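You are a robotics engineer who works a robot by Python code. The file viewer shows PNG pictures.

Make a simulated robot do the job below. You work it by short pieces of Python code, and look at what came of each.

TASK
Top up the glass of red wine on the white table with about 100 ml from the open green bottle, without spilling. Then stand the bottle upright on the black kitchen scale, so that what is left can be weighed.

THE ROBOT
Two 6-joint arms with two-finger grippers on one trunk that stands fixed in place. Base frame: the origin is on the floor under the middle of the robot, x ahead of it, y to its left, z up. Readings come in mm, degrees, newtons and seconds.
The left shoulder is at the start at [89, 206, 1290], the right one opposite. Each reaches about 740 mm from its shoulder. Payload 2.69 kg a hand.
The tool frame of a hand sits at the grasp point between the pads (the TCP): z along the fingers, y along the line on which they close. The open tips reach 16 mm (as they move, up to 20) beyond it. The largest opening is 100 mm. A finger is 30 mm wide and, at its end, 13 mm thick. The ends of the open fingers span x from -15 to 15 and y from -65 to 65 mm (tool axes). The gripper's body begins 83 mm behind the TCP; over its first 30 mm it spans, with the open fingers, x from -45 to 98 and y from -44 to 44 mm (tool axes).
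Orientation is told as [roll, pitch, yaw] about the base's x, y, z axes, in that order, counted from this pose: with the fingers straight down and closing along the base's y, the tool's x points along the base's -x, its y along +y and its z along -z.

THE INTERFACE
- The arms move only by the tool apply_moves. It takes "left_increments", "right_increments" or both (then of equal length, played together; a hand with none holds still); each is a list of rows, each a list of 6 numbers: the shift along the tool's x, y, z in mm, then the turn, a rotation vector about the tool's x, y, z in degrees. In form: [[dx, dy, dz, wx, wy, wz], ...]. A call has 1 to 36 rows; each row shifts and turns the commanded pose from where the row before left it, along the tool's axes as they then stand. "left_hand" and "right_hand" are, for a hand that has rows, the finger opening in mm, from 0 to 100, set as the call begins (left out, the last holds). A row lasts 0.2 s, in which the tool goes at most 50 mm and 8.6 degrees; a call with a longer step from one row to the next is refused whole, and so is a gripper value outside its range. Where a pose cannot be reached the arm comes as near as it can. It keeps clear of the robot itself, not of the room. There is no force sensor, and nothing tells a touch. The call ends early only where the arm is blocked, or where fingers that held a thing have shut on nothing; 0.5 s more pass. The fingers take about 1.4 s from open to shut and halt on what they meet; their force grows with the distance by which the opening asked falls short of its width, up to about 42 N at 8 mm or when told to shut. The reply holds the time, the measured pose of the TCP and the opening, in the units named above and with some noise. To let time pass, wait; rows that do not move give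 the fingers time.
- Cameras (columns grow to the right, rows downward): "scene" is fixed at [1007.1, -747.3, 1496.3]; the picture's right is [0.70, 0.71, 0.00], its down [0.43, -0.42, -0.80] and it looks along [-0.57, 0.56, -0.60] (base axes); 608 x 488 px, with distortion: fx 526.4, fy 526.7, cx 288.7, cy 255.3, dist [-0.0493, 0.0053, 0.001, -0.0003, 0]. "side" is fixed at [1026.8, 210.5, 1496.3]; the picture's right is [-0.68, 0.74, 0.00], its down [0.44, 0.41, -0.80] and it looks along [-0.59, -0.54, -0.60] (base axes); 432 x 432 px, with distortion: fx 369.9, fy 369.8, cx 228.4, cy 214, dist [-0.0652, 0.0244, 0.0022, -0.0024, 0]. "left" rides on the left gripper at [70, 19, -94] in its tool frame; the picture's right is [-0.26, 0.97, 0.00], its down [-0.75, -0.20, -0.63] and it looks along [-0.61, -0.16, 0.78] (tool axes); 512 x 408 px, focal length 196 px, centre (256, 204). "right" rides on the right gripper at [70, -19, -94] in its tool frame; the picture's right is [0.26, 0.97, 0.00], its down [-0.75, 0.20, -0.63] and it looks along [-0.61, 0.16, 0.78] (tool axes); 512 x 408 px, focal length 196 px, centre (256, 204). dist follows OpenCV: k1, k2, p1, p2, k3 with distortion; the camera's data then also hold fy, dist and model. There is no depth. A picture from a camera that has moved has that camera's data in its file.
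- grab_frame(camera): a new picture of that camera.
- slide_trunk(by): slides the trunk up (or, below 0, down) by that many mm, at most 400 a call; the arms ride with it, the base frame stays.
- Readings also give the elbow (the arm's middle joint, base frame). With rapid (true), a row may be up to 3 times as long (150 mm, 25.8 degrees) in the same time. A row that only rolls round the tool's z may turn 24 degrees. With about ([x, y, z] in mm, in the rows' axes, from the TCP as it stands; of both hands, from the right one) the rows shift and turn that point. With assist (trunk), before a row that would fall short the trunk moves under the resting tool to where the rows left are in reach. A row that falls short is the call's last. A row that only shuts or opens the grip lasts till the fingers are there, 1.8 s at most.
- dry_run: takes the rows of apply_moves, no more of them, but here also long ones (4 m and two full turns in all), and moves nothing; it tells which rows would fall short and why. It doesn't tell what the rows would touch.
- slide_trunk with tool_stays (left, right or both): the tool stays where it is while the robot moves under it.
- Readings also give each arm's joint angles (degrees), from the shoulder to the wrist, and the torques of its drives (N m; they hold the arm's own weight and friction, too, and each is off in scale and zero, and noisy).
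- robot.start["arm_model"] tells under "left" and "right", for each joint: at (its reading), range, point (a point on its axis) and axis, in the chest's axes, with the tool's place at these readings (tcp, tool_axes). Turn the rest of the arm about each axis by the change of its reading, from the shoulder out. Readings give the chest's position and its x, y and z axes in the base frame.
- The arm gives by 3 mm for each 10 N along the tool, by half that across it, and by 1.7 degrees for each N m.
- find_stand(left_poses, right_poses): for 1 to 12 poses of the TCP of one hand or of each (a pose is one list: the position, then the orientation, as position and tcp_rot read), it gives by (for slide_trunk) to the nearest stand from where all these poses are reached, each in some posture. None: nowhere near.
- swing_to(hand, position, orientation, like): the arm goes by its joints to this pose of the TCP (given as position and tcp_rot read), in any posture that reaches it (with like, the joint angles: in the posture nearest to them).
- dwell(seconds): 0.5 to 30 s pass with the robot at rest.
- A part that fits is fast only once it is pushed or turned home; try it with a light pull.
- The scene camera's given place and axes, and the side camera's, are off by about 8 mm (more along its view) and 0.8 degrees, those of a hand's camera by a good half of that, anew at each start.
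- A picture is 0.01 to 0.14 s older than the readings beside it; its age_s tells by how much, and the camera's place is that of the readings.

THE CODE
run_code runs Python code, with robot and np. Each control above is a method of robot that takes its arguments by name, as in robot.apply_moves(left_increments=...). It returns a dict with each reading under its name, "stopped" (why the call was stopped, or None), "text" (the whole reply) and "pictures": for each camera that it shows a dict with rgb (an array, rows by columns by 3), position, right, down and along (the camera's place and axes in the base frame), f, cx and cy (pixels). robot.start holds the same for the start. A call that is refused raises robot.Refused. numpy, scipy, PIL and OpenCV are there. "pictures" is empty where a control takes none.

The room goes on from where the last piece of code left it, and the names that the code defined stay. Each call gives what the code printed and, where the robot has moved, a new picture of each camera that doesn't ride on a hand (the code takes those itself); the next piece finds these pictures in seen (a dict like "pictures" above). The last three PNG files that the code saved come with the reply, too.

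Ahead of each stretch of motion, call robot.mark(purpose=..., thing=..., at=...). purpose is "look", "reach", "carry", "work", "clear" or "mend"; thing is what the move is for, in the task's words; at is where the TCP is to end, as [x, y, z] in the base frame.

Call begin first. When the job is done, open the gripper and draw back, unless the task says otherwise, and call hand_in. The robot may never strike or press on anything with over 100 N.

Request:
begin()

```text
The code runs in /workdir/runs/start0.
time: 0.0
left_position: [522.8, -65.8, 1186.7]
left_tcp_rot: [0.1, 0.1, 0.0]
left_width: 100.0
left_joint angles: [98.3, -3.5, 0.0, 23.3, -159.3, 113.3, -149.7]
left_joint torques: [13.77, 4.75, 0.22, 3.68, 0.81, 0.07, 0.09]
left_elbow: [352.0, 90.5, 1318.5]
right_position: [244.2, -292.6, 1222.3]
right_tcp_rot: [0.1, 0.0, -0.1]
right_width: 100.1
right_joint angles: [23.0, 115.6, 0.0, 127.5, -55.8, 92.2, -140.0]
right_joint torques: [4.64, 7.03, -0.76, -2.87, 0.81, 0.06, 0.02]
right_elbow: [82.4, -469.3, 1400.2]
trunk travel left (down, up): [-827.0, 113.0]
chest position: [0.4, -0.5, 1268.0]
chest axes: [[1.0, 0.0002, -0.0001], [-0.0002, 1.0, 0.0002], [0.0001, -0.0002, 1.0]]
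at 0 s; pictures: scene, side
```

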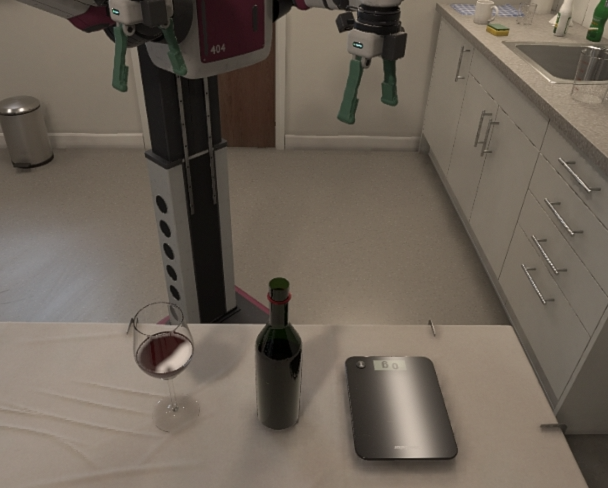

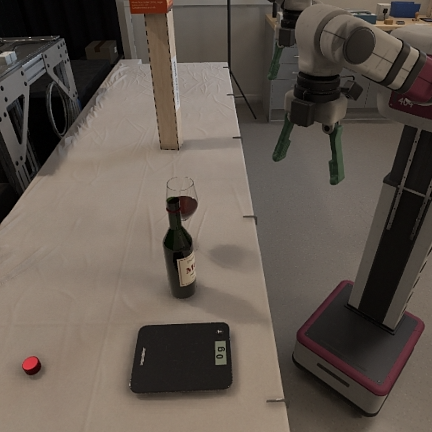

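```python
from PIL import Image
import cv2, json
print(robot.start.keys())
for k,v in robot.start.items():
    if k not in ('pictures',): print(k, v)
P={}
for c in ['scene','side','left','right']:
    r=robot.grab_frame(camera=c)
    P[c]=r['pictures'][c]
    print(c,{k:v for k,v in P[c].items() if k!='rgb'})
def save(img,name,s=2,box=None):
    im=Image.fromarray(img)
    if box: im=im.crop(box)
    im=im.resize((int(im.width*s),int(im.height*s)),Image.BICUBIC); im.save(name)
save(P['scene']['rgb'],'a.png',4,(110,260,330,460))
save(P['side']['rgb'],'b.png',6,(130,160,250,320))
save(np.hstack([P['left']['rgb'],P['right']['rgb']]),'c.png',1.5)
```

```text
dict_keys(['stopped', 'text', 'time', 'left_position', 'left_tcp_rot', 'left_width', 'left_joint angles', 'left_joint torques', 'left_elbow', 'right_position', 'right_tcp_rot', 'right_width', 'right_joint angles', 'right_joint torques', 'right_elbow', 'trunk travel left (down, up)', 'chest position', 'chest axes', 'pictures', 'arm_model'])
stopped None
text time: 0.0
left_position: [522.8, -65.8, 1186.7]
left_tcp_rot: [0.1, 0.1, 0.0]
left_width: 100.0
left_joint angles: [98.3, -3.5, 0.0, 23.3, -159.3, 113.3, -149.7]
left_joint torques: [13.77, 4.75, 0.22, 3.68, 0.81, 0.07, 0.09]
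left_elbow: [352.0, 90.5, 1318.5]
right_position: [244.2, -292.6, 1222.3]
right_tcp_rot: [0.1, 0.0, -0.1]
right_width: 100.1
right_joint angles: [23.0, 115.6, 0.0, 127.5, -55.8, 92.2, -140.0]
right_joint torques: [4.64, 7.03, -0.76, -2.87, 0.81, 0.06, 0.02]
right_elbow: [82.4, -469.3, 1400.2]
trunk travel left (down, up): [-827.0, 113.0]
chest position: [0.4, -0.5, 1268.0]
chest axes: [[1.0, 0.0002, -0.0001], [-0.0002, 1.0, 0.0002], [0.0001, -0.0002, 1.0]]
time 0.0
left_position [522.8, -65.8, 1186.7]
left_tcp_rot [0.1, 0.1, 0.0]
left_width 100.0
left_joint angles [98.3, -3.5, 0.0, 23.3, -159.3, 113.3, -149.7]
left_joint torques [13.77, 4.75, 0.22, 3.68, 0.81, 0.07, 0.09]
left_elbow [352.0, 90.5, 1318.5]
right_position [244.2, -292.6, 1222.3]
right_tcp_rot [0.1, 0.0, -0.1]
right_width 100.1
right_joint angles [23.0, 115.6, 0.0, 127.5, -55.8, 92.2, -140.0]
right_joint torques [4.64, 7.03, -0.76, -2.87, 0.81, 0.06, 0.02]
right_elbow [82.4, -469.3, 1400.2]
trunk travel left (down, up) [-827.0, 113.0]
chest position [0.4, -0.5, 1268.0]
chest axes [[1.0, 0.0002, -0.0001], [-0.0002, 1.0, 0.0002], [0.0001, -0.0002, 1.0]]
arm_model {'left': {'at': [98.28, -3.55, 0.0, 23.25, -159.28, 113.28, -149.74], 'range': [[-66.0, 170.0], [-23.0, 147.0], [0.0, 0.0], [2.0, 144.0], [-164.0, 164.0], [-115.0, 115.0], [-172.0, 172.0]], 'point': [[69.8, 148.3, 0.0], [88.6, 206.1, 20.8], [168.5, 173.5, 22.9], [350.8, 89.3, 53.8], [424.3, 57.7, 59.9], [522.6, -65.5, 123.2], [522.6, -65.5, 68.2]], 'axis': [[0.0, -0.9554, -0.2953], [-0.1441, -0.2923, 0.9454], [0.0, 0.0, 0.0], [-0.3503, -0.8784, -0.325], [-0.7934, 0.4627, -0.3955], [0.5038, 0.8638, -0.0001], [-0.0003, 0.0002, 1.0]], 'slides': [False, False, False, False, False, False, False], 'tcp': [522.7, -65.5, -81.8], 'tool_axes': [[-1.0, -0.0002,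 -0.0003], [-0.0002, 1.0, -0.0002], [0.0003, -0.0002, -1.0]]}, 'right': {'at': [23.0, 115.6, 0.0, 127.54, -55.8, 92.2, -139.96], 'range': [[-66.0, 170.0], [-23.0, 147.0], [0.0, 0.0], [2.0, 144.0], [-164.0, 164.0], [-115.0, 115.0], [-172.0, 172.0]], 'point': [[69.8, -147.8, 0.1], [77.2, -211.6, 1.6], [72.3, -289.7, 37.9], [86.1, -468.7, 133.0], [157.9, -438.1, 151.4], [243.6, -291.6, 157.7], [243.7, -291.6, 102.7]], 'axis': [[0.0, -0.9553, 0.2957], [-0.9204, -0.1155, -0.3734], [0.0, 0.0, 0.0], [-0.3867, 0.4091, 0.8265], [0.7647, 0.6432, 0.0394], [-0.6437, 0.7653, 0.0002], [0.0006, 0.0008, -1.0]], 'slides': [False, False, False, False, False, False, False], 'tcp': [243.8, -291.5, -47.3], 'tool_axes': [[-1.0, -0.0005, -0.0006], [-0.0005, 1.0, 0.0008], [0.0006, 0.0008, -1.0]]}}
scene {'position': array([1007.1, -747.3, 1496.3]), 'right': array([0.7003, 0.7139, 0.    ]), 'down': array([ 0.4292, -0.4211, -0.799 ]), 'along': array([-0.5704,  0.5595, -0.6013]), 'f': 526.4, 'cx': 288.7, 'cy': 255.3, 'fy': 526.7, 'dist': array([-0.0493,  0.0053,  0.001 , -0.0003,  0.    ]), 'model': 'radial', 'age_s': 0.036}
side {'position': array([1026.8,  210.5, 1496.3]), 'right': array([-0.6768,  0.7362,  0.    ]), 'down': array([ 0.4447,  0.4089, -0.7969]), 'along': array([-0.5866, -0.5393, -0.6042]), 'f': 369.9, 'cx': 228.4, 'cy': 214.0, 'fy': 369.8, 'dist': array([-0.0652,  0.0244,  0.0022, -0.0024,  0.    ]), 'model': 'radial', 'age_s': 0.013}
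left {'position': array([ 452.9,  -47.1, 1281.8]), 'right': array([0.2573, 0.9664, 0.0016]), 'down': array([ 0.7502, -0.2008,  0.63  ]), 'along': array([ 0.6091, -0.1609, -0.7766]), 'f': 196.4, 'cx': 256.0, 'cy': 204.0, 'age_s': 0.015}
right {'position': array([ 172.6, -311.6, 1314.7]), 'right': array([-0.2574,  0.9663,  0.0011]), 'down': array([0.7513, 0.1995, 0.6291]), 'along': array([ 0.6076,  0.1627, -0.7774]), 'f': 196.4, 'cx': 256.0, 'cy': 204.0, 'age_s': 0.024}
at 0 s; pictures: a.png, b.png, c.png
```

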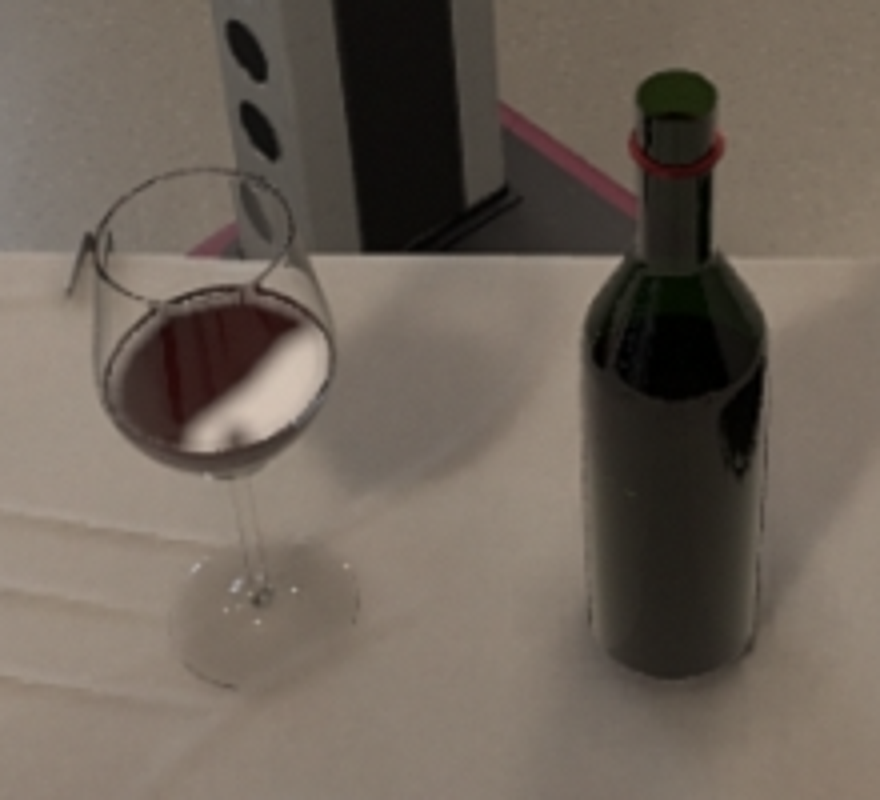

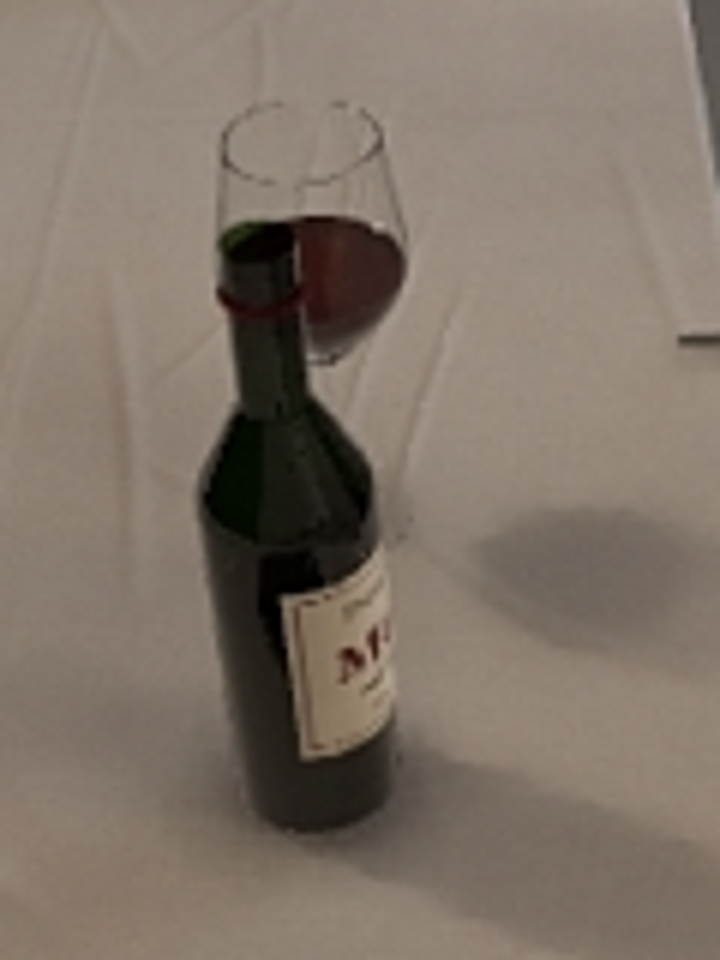

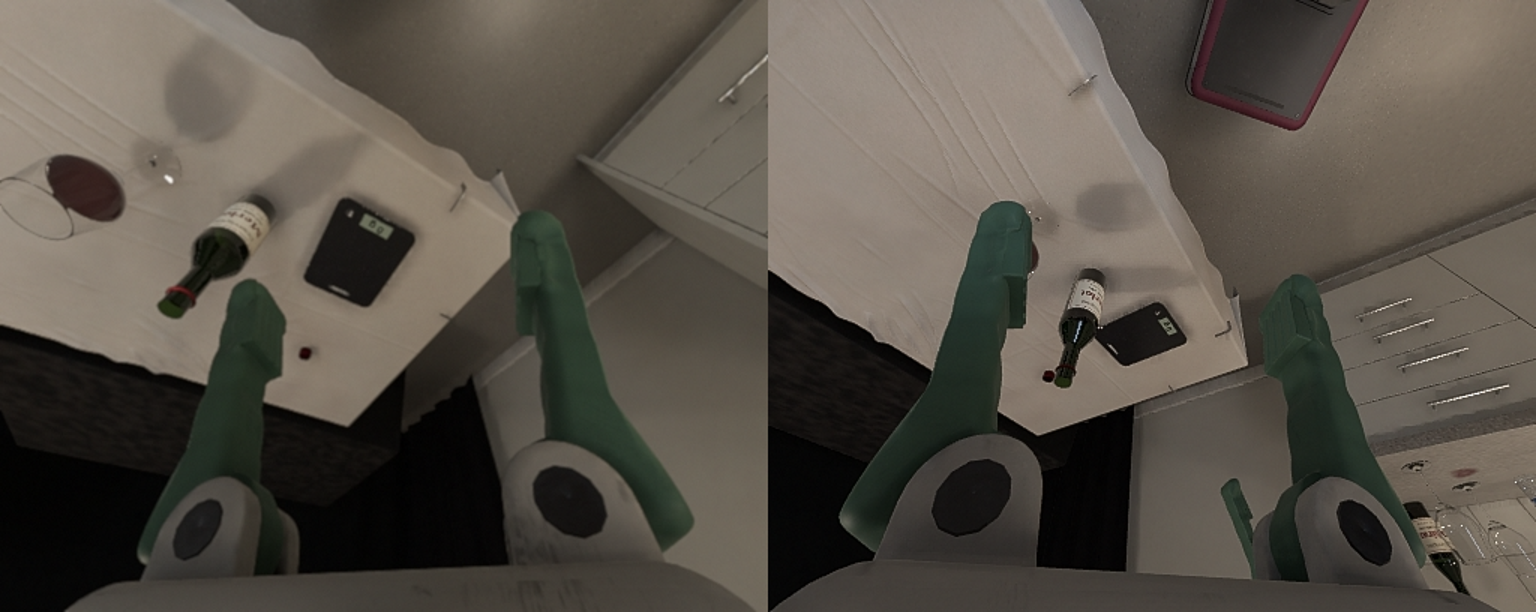

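```python
def avg(c,n=6):
    ims=[]
    for i in range(n):
        p=robot.grab_frame(camera=c)['pictures'][c]; ims.append(p['rgb'].astype(float))
    p=dict(p); p['rgb']=np.clip(np.mean(ims,0),0,255).astype(np.uint8); p['f32']=np.mean(ims,0); return p
A={c:avg(c) for c in ['scene','side','left','right']}
def camR(p): return np.array([p['right'],p['down'],p['along']],float)
def Kd(p):
    K=np.array([[p['f'],0,p['cx']],[0,p.get('fy',p['f']),p['cy']],[0,0,1.]]); return K,np.array(p.get('dist',np.zeros(5)),float)
def proj(p,X):
    X=np.atleast_2d(np.array(X,float)); K,d=Kd(p)
    Y=(X-p['position'])@camR(p).T
    return cv2.projectPoints(Y,np.zeros(3),np.zeros(3),K,d)[0].reshape(-1,2)
def ray(p,uv):
    K,d=Kd(p); n=cv2.undistortPoints(np.array([[uv]],float),K,d).ravel()
    v=camR(p).T@np.array([n[0],n[1],1]); return v/np.linalg.norm(v)
def tri(obs):
    M=np.zeros((3,3));b=np.zeros(3)
    for p,uv in obs:
        v=ray(p,uv);Q=np.eye(3)-np.outer(v,v);M+=Q;b+=Q@p['position']
    X=np.linalg.solve(M,b)
    return X,[np.round(proj(p,X)[0]-uv,1) for p,uv in obs]
def onz(p,uv,z):
    v=ray(p,uv); return p['position']+v*(z-p['position'][2])/v[2]
from PIL import ImageDraw
def zoom(p,box,s,name=None,gamma=1.0,pts=None,curves=None,grid=10):
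    img=p['f32'] if 'f32' in p else p['rgb'].astype(float)
    img=(255*(img/255)**gamma).astype(np.uint8)
    im=Image.fromarray(img).crop(box); im=im.resize((im.width*s,im.height*s),Image.BICUBIC)
    d=ImageDraw.Draw(im)
    f=lambda u,v:((u-box[0]+.5)*s,(v-box[1]+.5)*s)
    if grid:
        for u in range(-(-box[0]//grid)*grid,box[2],grid):
            x=f(u,0)[0]; d.line([x,0,x,6],fill='yellow'); d.text((x-8,7),str(u),fill='yellow')
        for v in range(-(-box[1]//grid)*grid,box[3],grid):
            y=f(0,v)[1]; d.line([0,y,6,y],fill='yellow'); d.text((8,y-5),str(v),fill='yellow')
    if pts is not None:
        for u,v in pts:
            x,y=f(u,v); d.ellipse([x-2,y-2,x+2,y+2],outline='cyan')
    if curves is not None:
        for c in curves:
            for u,v in c:
                x,y=f(u,v); d.point([x,y],fill='cyan')
    if name: im.save(name)
    return im
zoom(A['scene'],(120,265,480,475),4,'a.png',0.7,grid=20)
zoom(A['side'],(10,165,290,415),5,'b.png',0.7,grid=20)
zoom(A['left'],(0,80,320,260),5,'c.png',0.7,grid=20)
print(robot.grab_frame(camera='side')['text'])
```

```text
taken
at 0 s; pictures: a.png, b.png, c.png
```

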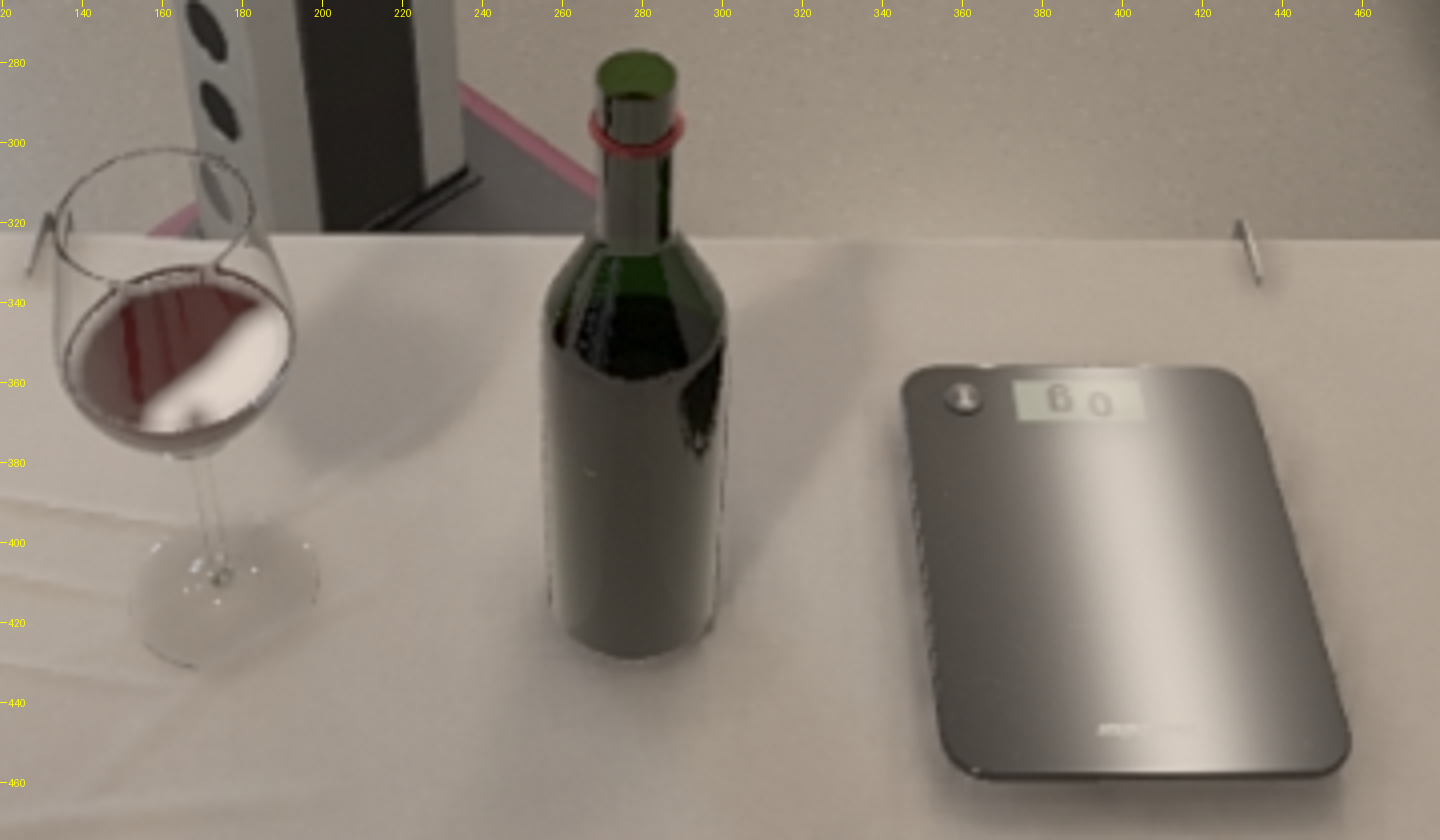

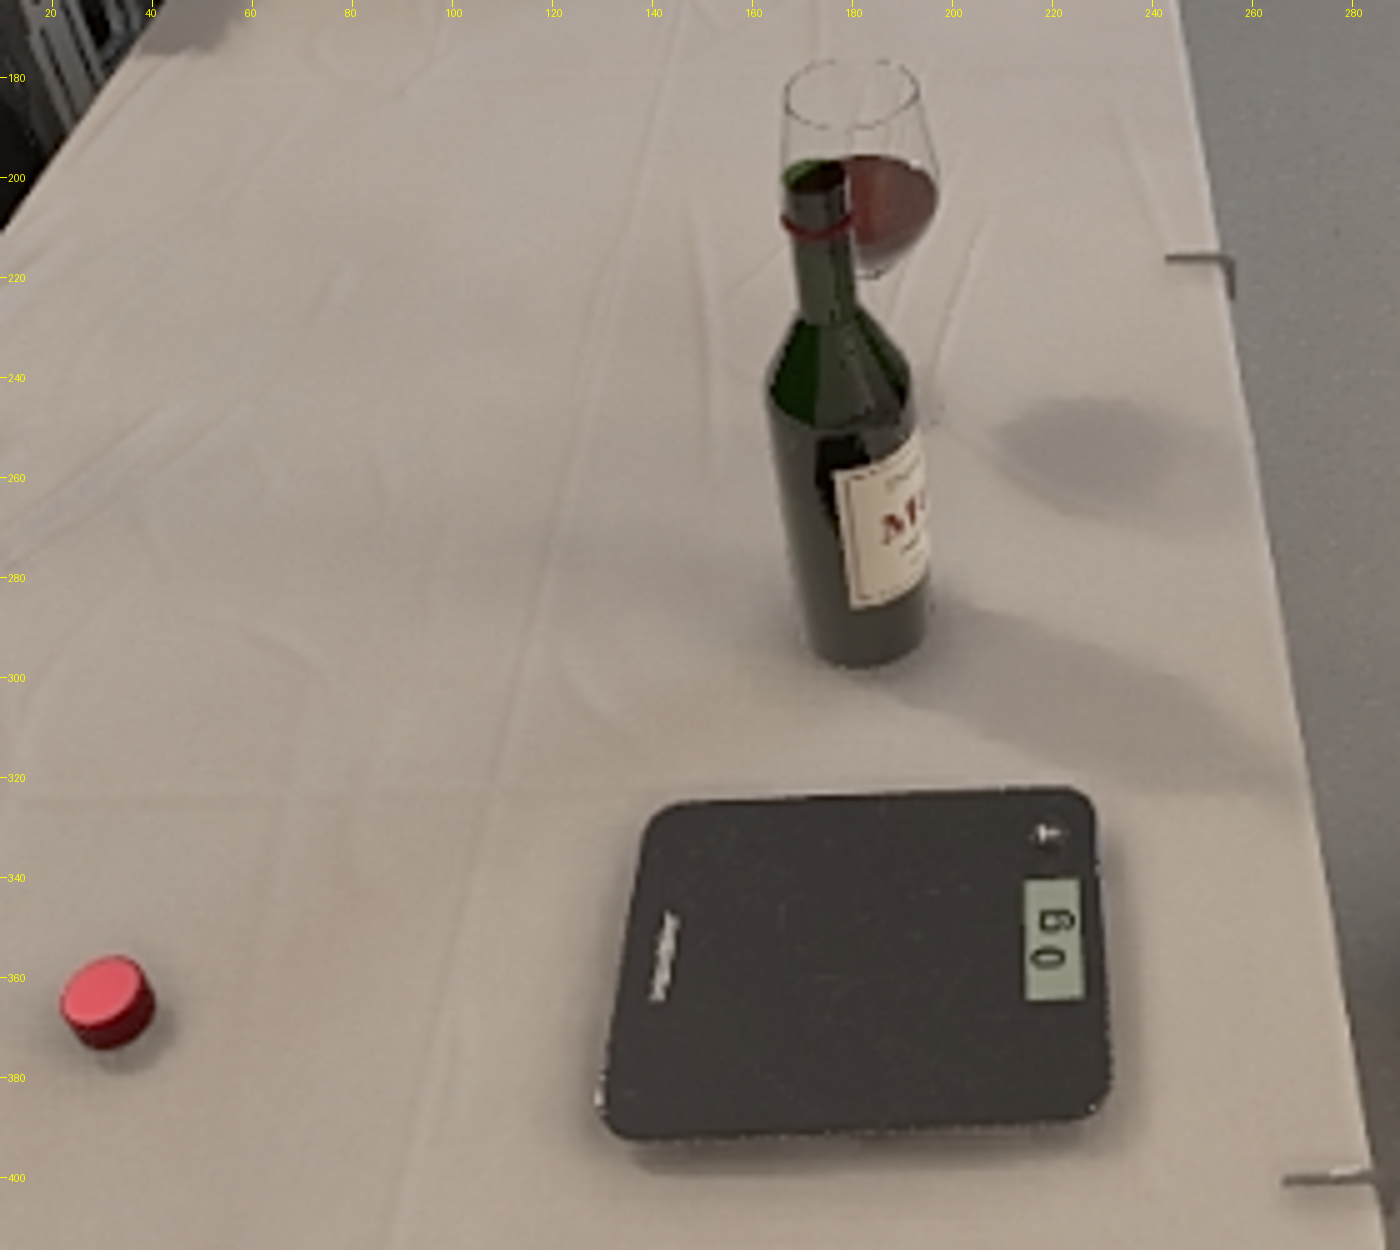

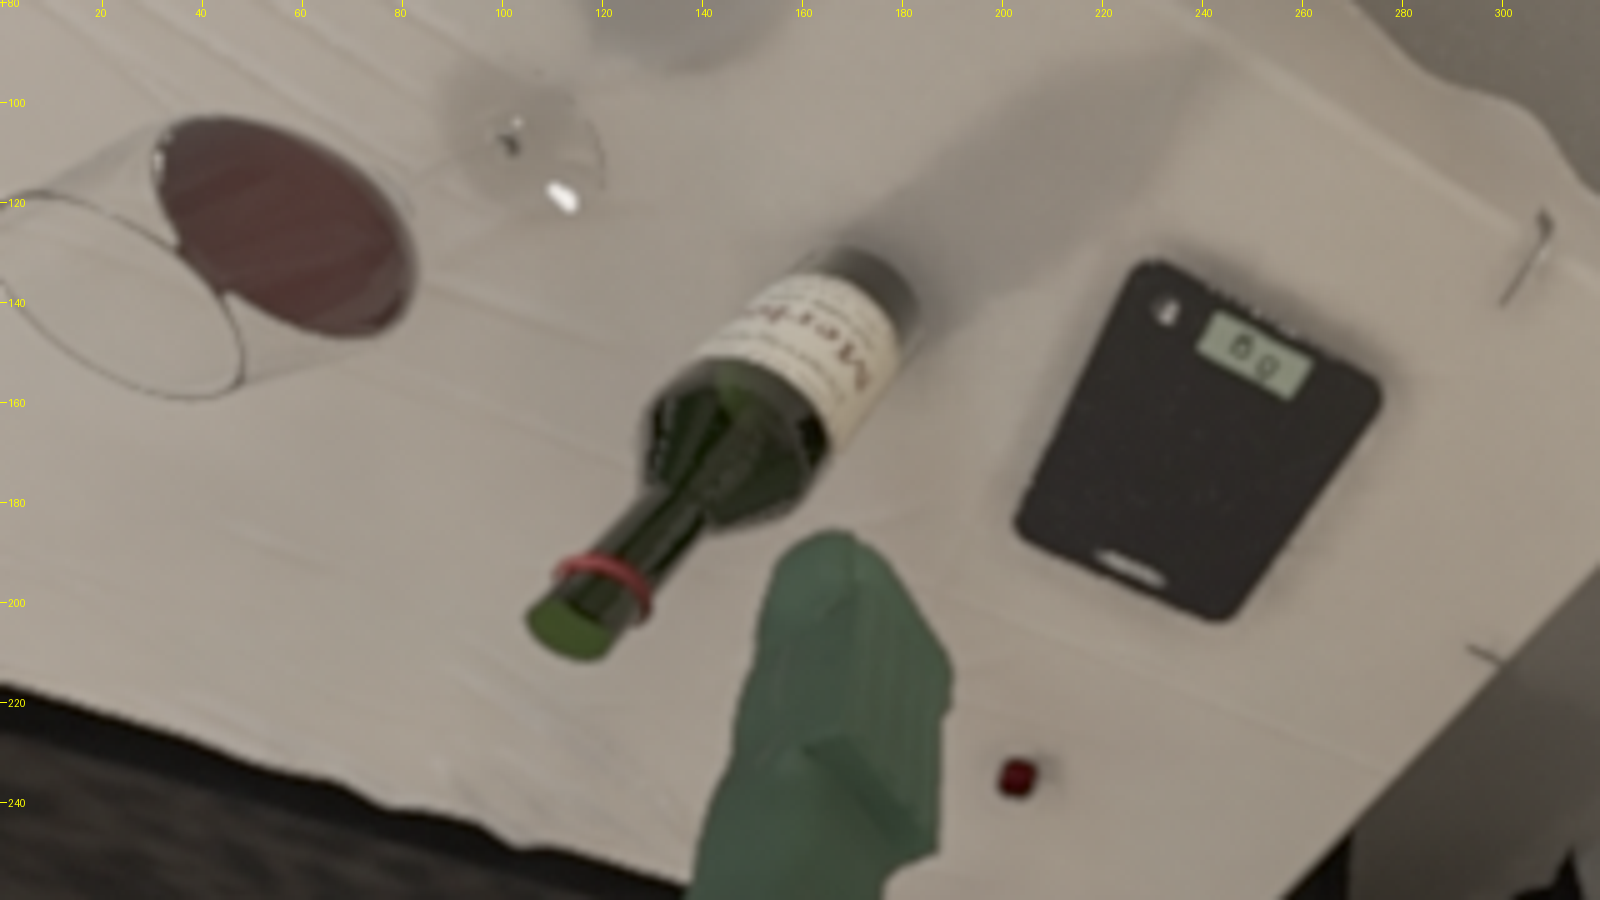

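```python
zoom(A['right'],(150,30,340,300),5,'a.png',0.7,grid=20)
zoom(A['scene'],(90,0,430,140),5,'b.png',0.7,grid=20)
zoom(A['side'],(240,0,400,200),6,'c.png',0.7,grid=20)
```

```text
at 0 s; pictures: a.png, b.png, c.png
```

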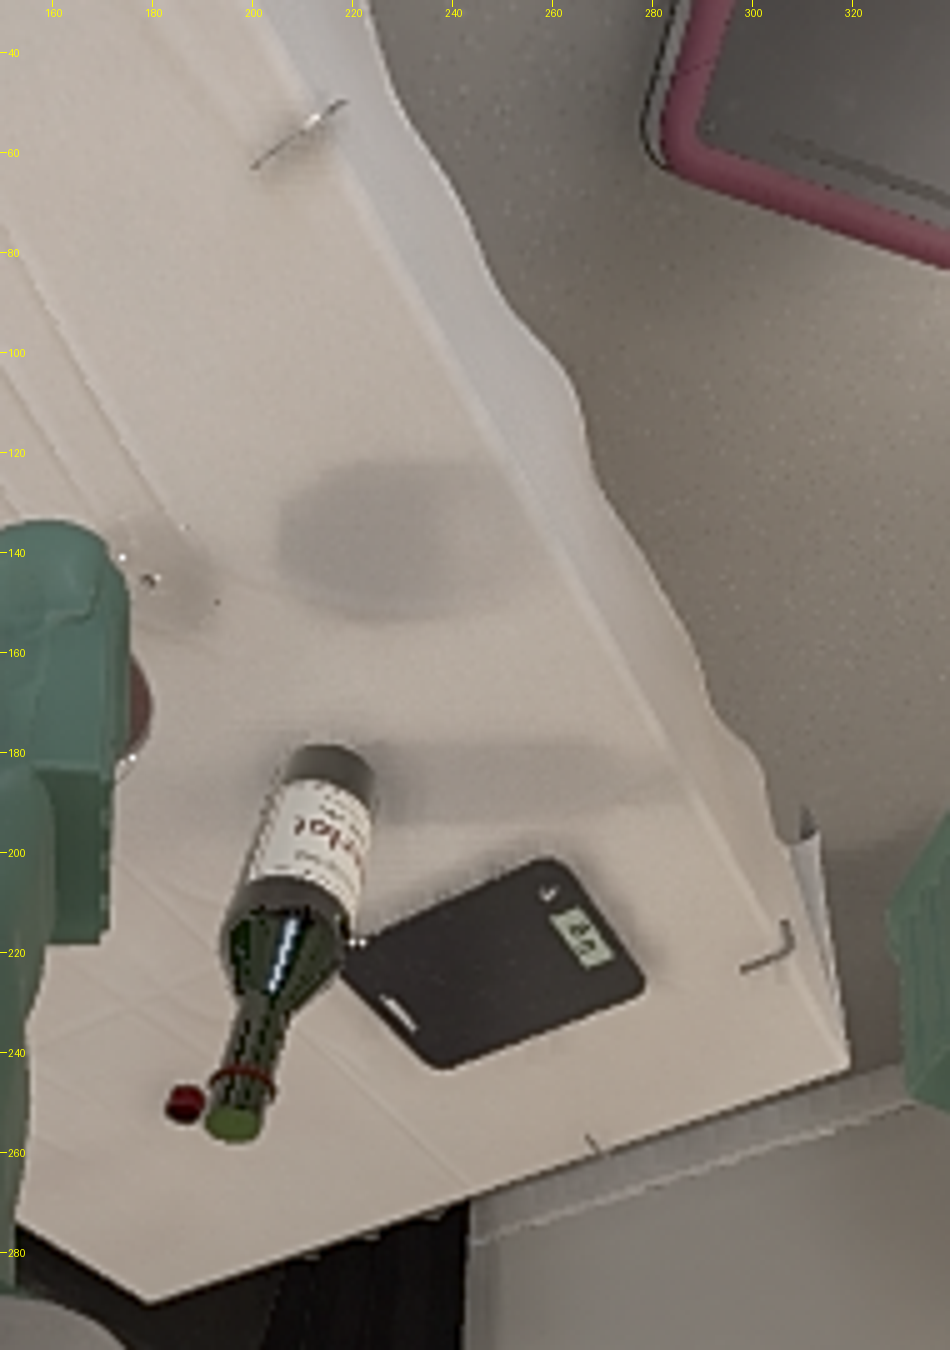

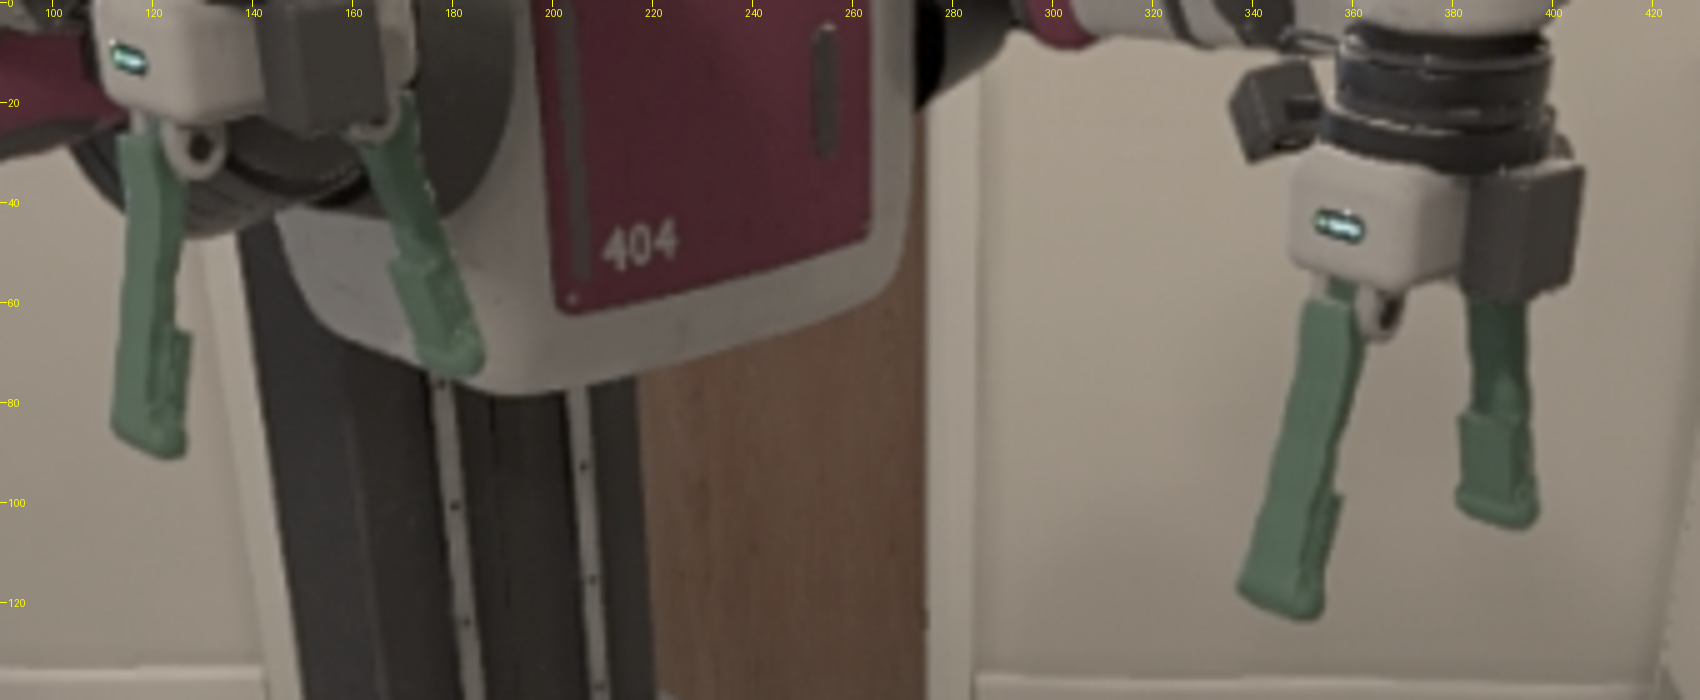

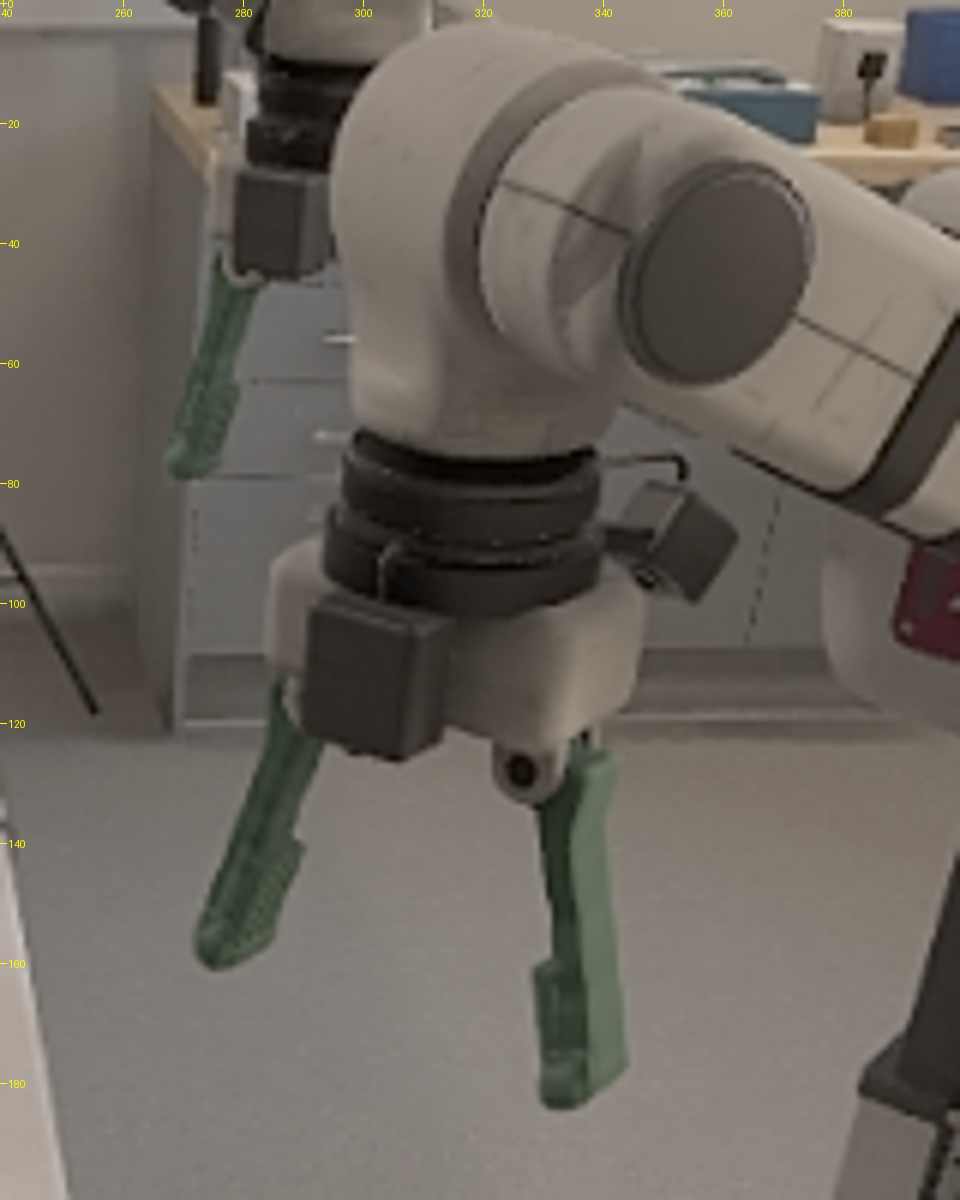

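```python
from scipy.spatial.transform import Rotation as Rot
from scipy.optimize import least_squares
def cv(box,s): return lambda x,y:(x/s+box[0]-.5,y/s+box[1]-.5)
S=cv((120,265),4);D=cv((10,165),5);L=cv((0,80),5);R_=cv((150,30),5)
obs={
'mouth':dict(scene=S(636,75),side=D(815,177),left=L(569,630),right=R_(233,1124)),
'button':dict(scene=S(962,398),side=D(1048,832),left=L(1165,311),right=R_(548,892)),
'dTL':dict(scene=S(1013,380),side=D(1079,879),left=L(1218,310),right=R_(576,907)),
'dTR':dict(scene=S(1141,381),side=D(1085,1000),left=L(1313,359),right=R_(613,959)),
'dBR':dict(scene=S(1148,422),side=D(1025,1001),left=L(1291,401),right=R_(587,970)),
'dBL':dict(scene=S(1019,421),side=D(1024,880),left=L(1196,350),right=R_(551,918)),
'logo':dict(scene=S(1148,730),side=D(664,956),left=L(1131,568),right=R_(399,1013)),
'clip1':dict(scene=S(29,276),side=D(1166,259),right=R_(251,169)),
'clip2':dict(scene=S(1260,283),side=D(1284,1181),left=L(1502,305),right=R_(741,970)),
'clip3':dict(left=L(1467,648),right=R_(587,1135)),
'cap':dict(side=D(108,1003),left=L(1017,778),right=R_(185,1104)),
'stem':dict(scene=S(221,575),left=L(510,145),right=R_(149,580)),
'rim':dict(scene=S(156,216),side=D(851,94)),
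}
X0={}
for k,o in obs.items():
    X,e=tri([(A[c],np.array(uv)) for c,uv in o.items()]); X0[k]=X; print(k,X.round(1),e)
S2=cv((90,0),5);D2=cv((240,0),6)
lp=np.array([522.8,-65.8,1186.7]);rp=np.array([244.2,-292.6,1222.3])
known=[('scene',lp+[0,-57,-15],S2(1283,605)),('scene',lp+[0,57,-15],S2(1497,512)),('scene',rp+[0,-57,-15],S2(150,445)),('scene',rp+[0,57,-15],S2(450,362)),
('side',lp+[0,-57,-15],D2(222,955)),('side',lp+[0,57,-15],D2(580,1090))]
for c,X,uv in known: print(c,proj(A[c],X)[0]-uv)
cams=['scene','side','left','right']
def adj(p,x):
    q=dict(p); Rm=Rot.from_rotvec(np.radians(x[3:6])).as_matrix()
    q['position']=p['position']+x[:3]
    for k in('right','down','along'): q[k]=Rm@p[k]
    return q
keys=list(obs)
def res(x):
    C={c:adj(A[c],x[6*i:6*i+6]) for i,c in enumerate(cams)}
    r=[]
    for i,c in enumerate(cams):
        f=1 if i<2 else .6
        r+=list(x[6*i:6*i+3]/(6*f))+list(x[6*i+3:6*i+6]/(.5*f))
    for j,k in enumerate(keys):
        X=x[24+3*j:27+3*j]
        for c,uv in obs[k].items(): r+=list((proj(C[c],X)[0]-uv)/.4)
    for c,X,uv in known: r+=list((proj(C[c],X)[0]-uv)/1.2)
    z=[x[26+3*keys.index(k)] for k in('dTL','dTR','dBR','dBL','logo')]
    r+=list((np.array(z)-np.mean(z))/.5)
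    z=[x[26+3*keys.index(k)] for k in('clip1','clip2','clip3')]
    r+=list((np.array(z)-np.mean(z))/1)
    return np.array(r)
sol=least_squares(res,np.r_[np.zeros(24),np.concatenate([X0[k] for k in keys])],loss='soft_l1')
x=sol.x; print(x[:24].reshape(4,6).round(2),sol.cost)
C={c:adj(A[c],x[6*i:6*i+6]) for i,c in enumerate(cams)}
cov=np.linalg.inv(sol.jac.T@sol.jac); sd=np.sqrt(np.diag(cov))
for j,k in enumerate(keys):
    X=x[24+3*j:27+3*j]; print(k,X.round(1),sd[24+3*j:27+3*j].round(1),[(proj(C[c],X)[0]-uv).round(1) for c,uv in obs[k].items()])
for c,X,uv in known: print(c,proj(C[c],X)[0]-uv)
```

```text
mouth [ 598.5 -352.9 1013.7] [array([7. , 3.3]), array([ 1.4, -1.7]), array([-4. , -0.5]), array([-0.6, -0.8])]
button [ 637.8 -173.6  733.9] [array([8.7, 2.2]), array([ 1.2, -2.8]), array([-3.1, -1.4]), array([ 0.3, -0.9])]
dTL [ 646.6 -145.9  732.2] [array([8.6, 2. ]), array([ 0.9, -2.9]), array([-3.4, -0.9]), array([ 0.9, -1.1])]
dTR [ 690.3 -101.   732.7] [array([9.3, 1.4]), array([ 1.1, -3.3]), array([-3.4, -0.5]), array([ 1. , -1.4])]
dBR [ 709.2 -119.6  734. ] [array([10.2,  1.4]), array([ 1.3, -3.3]), array([-3.4, -1.5]), array([ 0.5, -1. ])]
dBL [ 664.6 -163.9  732.5] [array([8.9, 2. ]), array([ 1.2, -2.8]), array([-3. , -1.5]), array([ 0.2, -0.8])]
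logo [ 804.2 -257.4  731.8] [array([9.7, 3.5]), array([ 1.8, -3.2]), array([-2.8, -0.9]), array([ 1. , -0.5])]
clip1 [ 238.3 -443.7  717.1] [array([5.5, 2. ]), array([ 0.7, -1.5]), array([-2.7, -2.8])]
clip2 [688.9  12.1 719. ] [array([9.9, 0.5]), array([ 0.7, -3.8]), array([-3.7, -1.6]), array([ 0.7, -1.1])]
clip3 [978.1 -36.4 694.7] [array([-0.2,  0.5]), array([ 0.3, -0.3])]
cap [1001.2 -431.3  717. ] [array([-1.2,  0.4]), array([-1.3,  0.1]), array([ 1.3, -0.2])]
stem [ 466.9 -480.6  724.2] [array([7.2, 2.1]), array([-5.4, -2. ]), array([-0.4, -0.7])]
rim [ 466.6 -486.1  942.2] [array([2.3, 4. ]), array([ 1.2, -2.1])]
scene [10.67863538 -0.22466063]
scene [10.89232038  0.06589023]
scene [12.21302727  1.28765574]
scene [10.64239499  1.42373121]
side [ 4.37693624 -0.42844862]
side [ 0.23861656 -0.24692901]
[[ 1.4  -0.28  0.65  0.56 -0.59 -0.82]
 [-8.64 -2.83 -1.65 -0.05 -0.25 -0.31]
 [ 1.19  1.46 -3.2  -0.59  0.26 -0.18]
 [ 3.28  1.3  -1.92  0.05  0.07  0.48]] 18.572475121544706
mouth [ 599.3 -345.7 1015.2] [2.  1.9 1.8] [array([-0.1, -0. ]), array([ 0.1, -0. ]), array([0.2, 0. ]), array([-0.1,  0. ])]
button [ 640.4 -169.1  736.6] [2.2 2.3 3.1] [array([-0. ,  0.2]), array([ 0.1, -0.2]), array([ 0.3, -0. ]), array([-0.1,  0.1])]
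dTL [ 649.2 -141.2  734.7] [2.2 2.4 3.1] [array([-0.2, -0. ]), array([-0.1, -0. ]), array([0.1, 0.4]), array([ 0.6, -0. ])]
dTR [693.1 -97.2 734.7] [2.3 2.5 3.1] [array([-0. , -0.2]), array([-0.1,  0. ]), array([-0.1,  0.9]), array([ 0.3, -0.4])]
dBR [ 711.3 -116.2  734.9] [2.3 2.5 3.1] [array([0.4, 0. ]), array([0.1, 0.1]), array([-0.4, -0.4]), array([-0.2, -0.4])]
dBL [ 667.1 -159.7  734.9] [2.2 2.4 3.1] [array([-0.1,  0.1]), array([-0. ,  0.1]), array([ 0.3, -0.2]), array([-0.3,  0.2])]
logo [ 805.4 -253.1  734.7] [2.4 2.5 3.1] [array([-0. ,  0.1]), array([ 0.1, -0.1]), array([-0.1,  0.1]), array([0.2, 0.2])]
clip1 [ 245.3 -433.2  719.6] [3.3 2.3 3.3] [array([-0.1, -0.1]), array([-0.1,  0.1]), array([0.1, 0. ])]
clip2 [692.1  15.3 719.8] [2.4 2.8 3.2] [array([ 0.1, -0.2]), array([-0.1,  0.1]), array([-0.3, -0.2]), array([-0.1, -0.2])]
clip3 [946.7 -41.3 719.7] [4.2 3.3 3.4] [array([ 0. , -0.1]), array([-0.1,  0.2])]
cap [ 990.4 -425.5  725.5] [3.2 3.5 4.2] [array([-0.,  0.]), array([-0.1,  0.2]), array([ 0.1, -0.2])]
stem [ 471.1 -473.7  726.7] [2.7 2.3 3.2] [array([0.1, 0.1]), array([-0.2, -0.3]), array([-0. ,  0.2])]
rim [ 472.3 -473.1  944.5] [2.5 2.  2.4] [array([-0., -0.]), array([-0. ,  0.1])]
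scene [-0.10094853  0.06346052]
scene [-0.06750527  0.746097  ]
scene [ 1.15779478 -0.18737572]
scene [0.07732394 0.38771227]
side [ 1.78595302 -0.31423378]
side [-1.6821408  -0.03390803]
at 0 s; pictures: none, as the robot has not moved
```

```python
ADJ={c:x[6*i:6*i+6].copy() for i,c in enumerate(cams)}
for c in ['scene','side','left']:
    A[c]=avg(c,16); C[c]=adj(A[c],ADJ[c])
zoom(C['scene'],(125,295,205,390),12,'a.png',0.7,grid=10)
zoom(C['side'],(155,170,210,230),18,'b.png',0.7,grid=10)
zoom(C['scene'],(245,270,315,440),8,'c.png',0.45,grid=10)
```

```text
at 0 s; pictures: a.png, b.png, c.png
```

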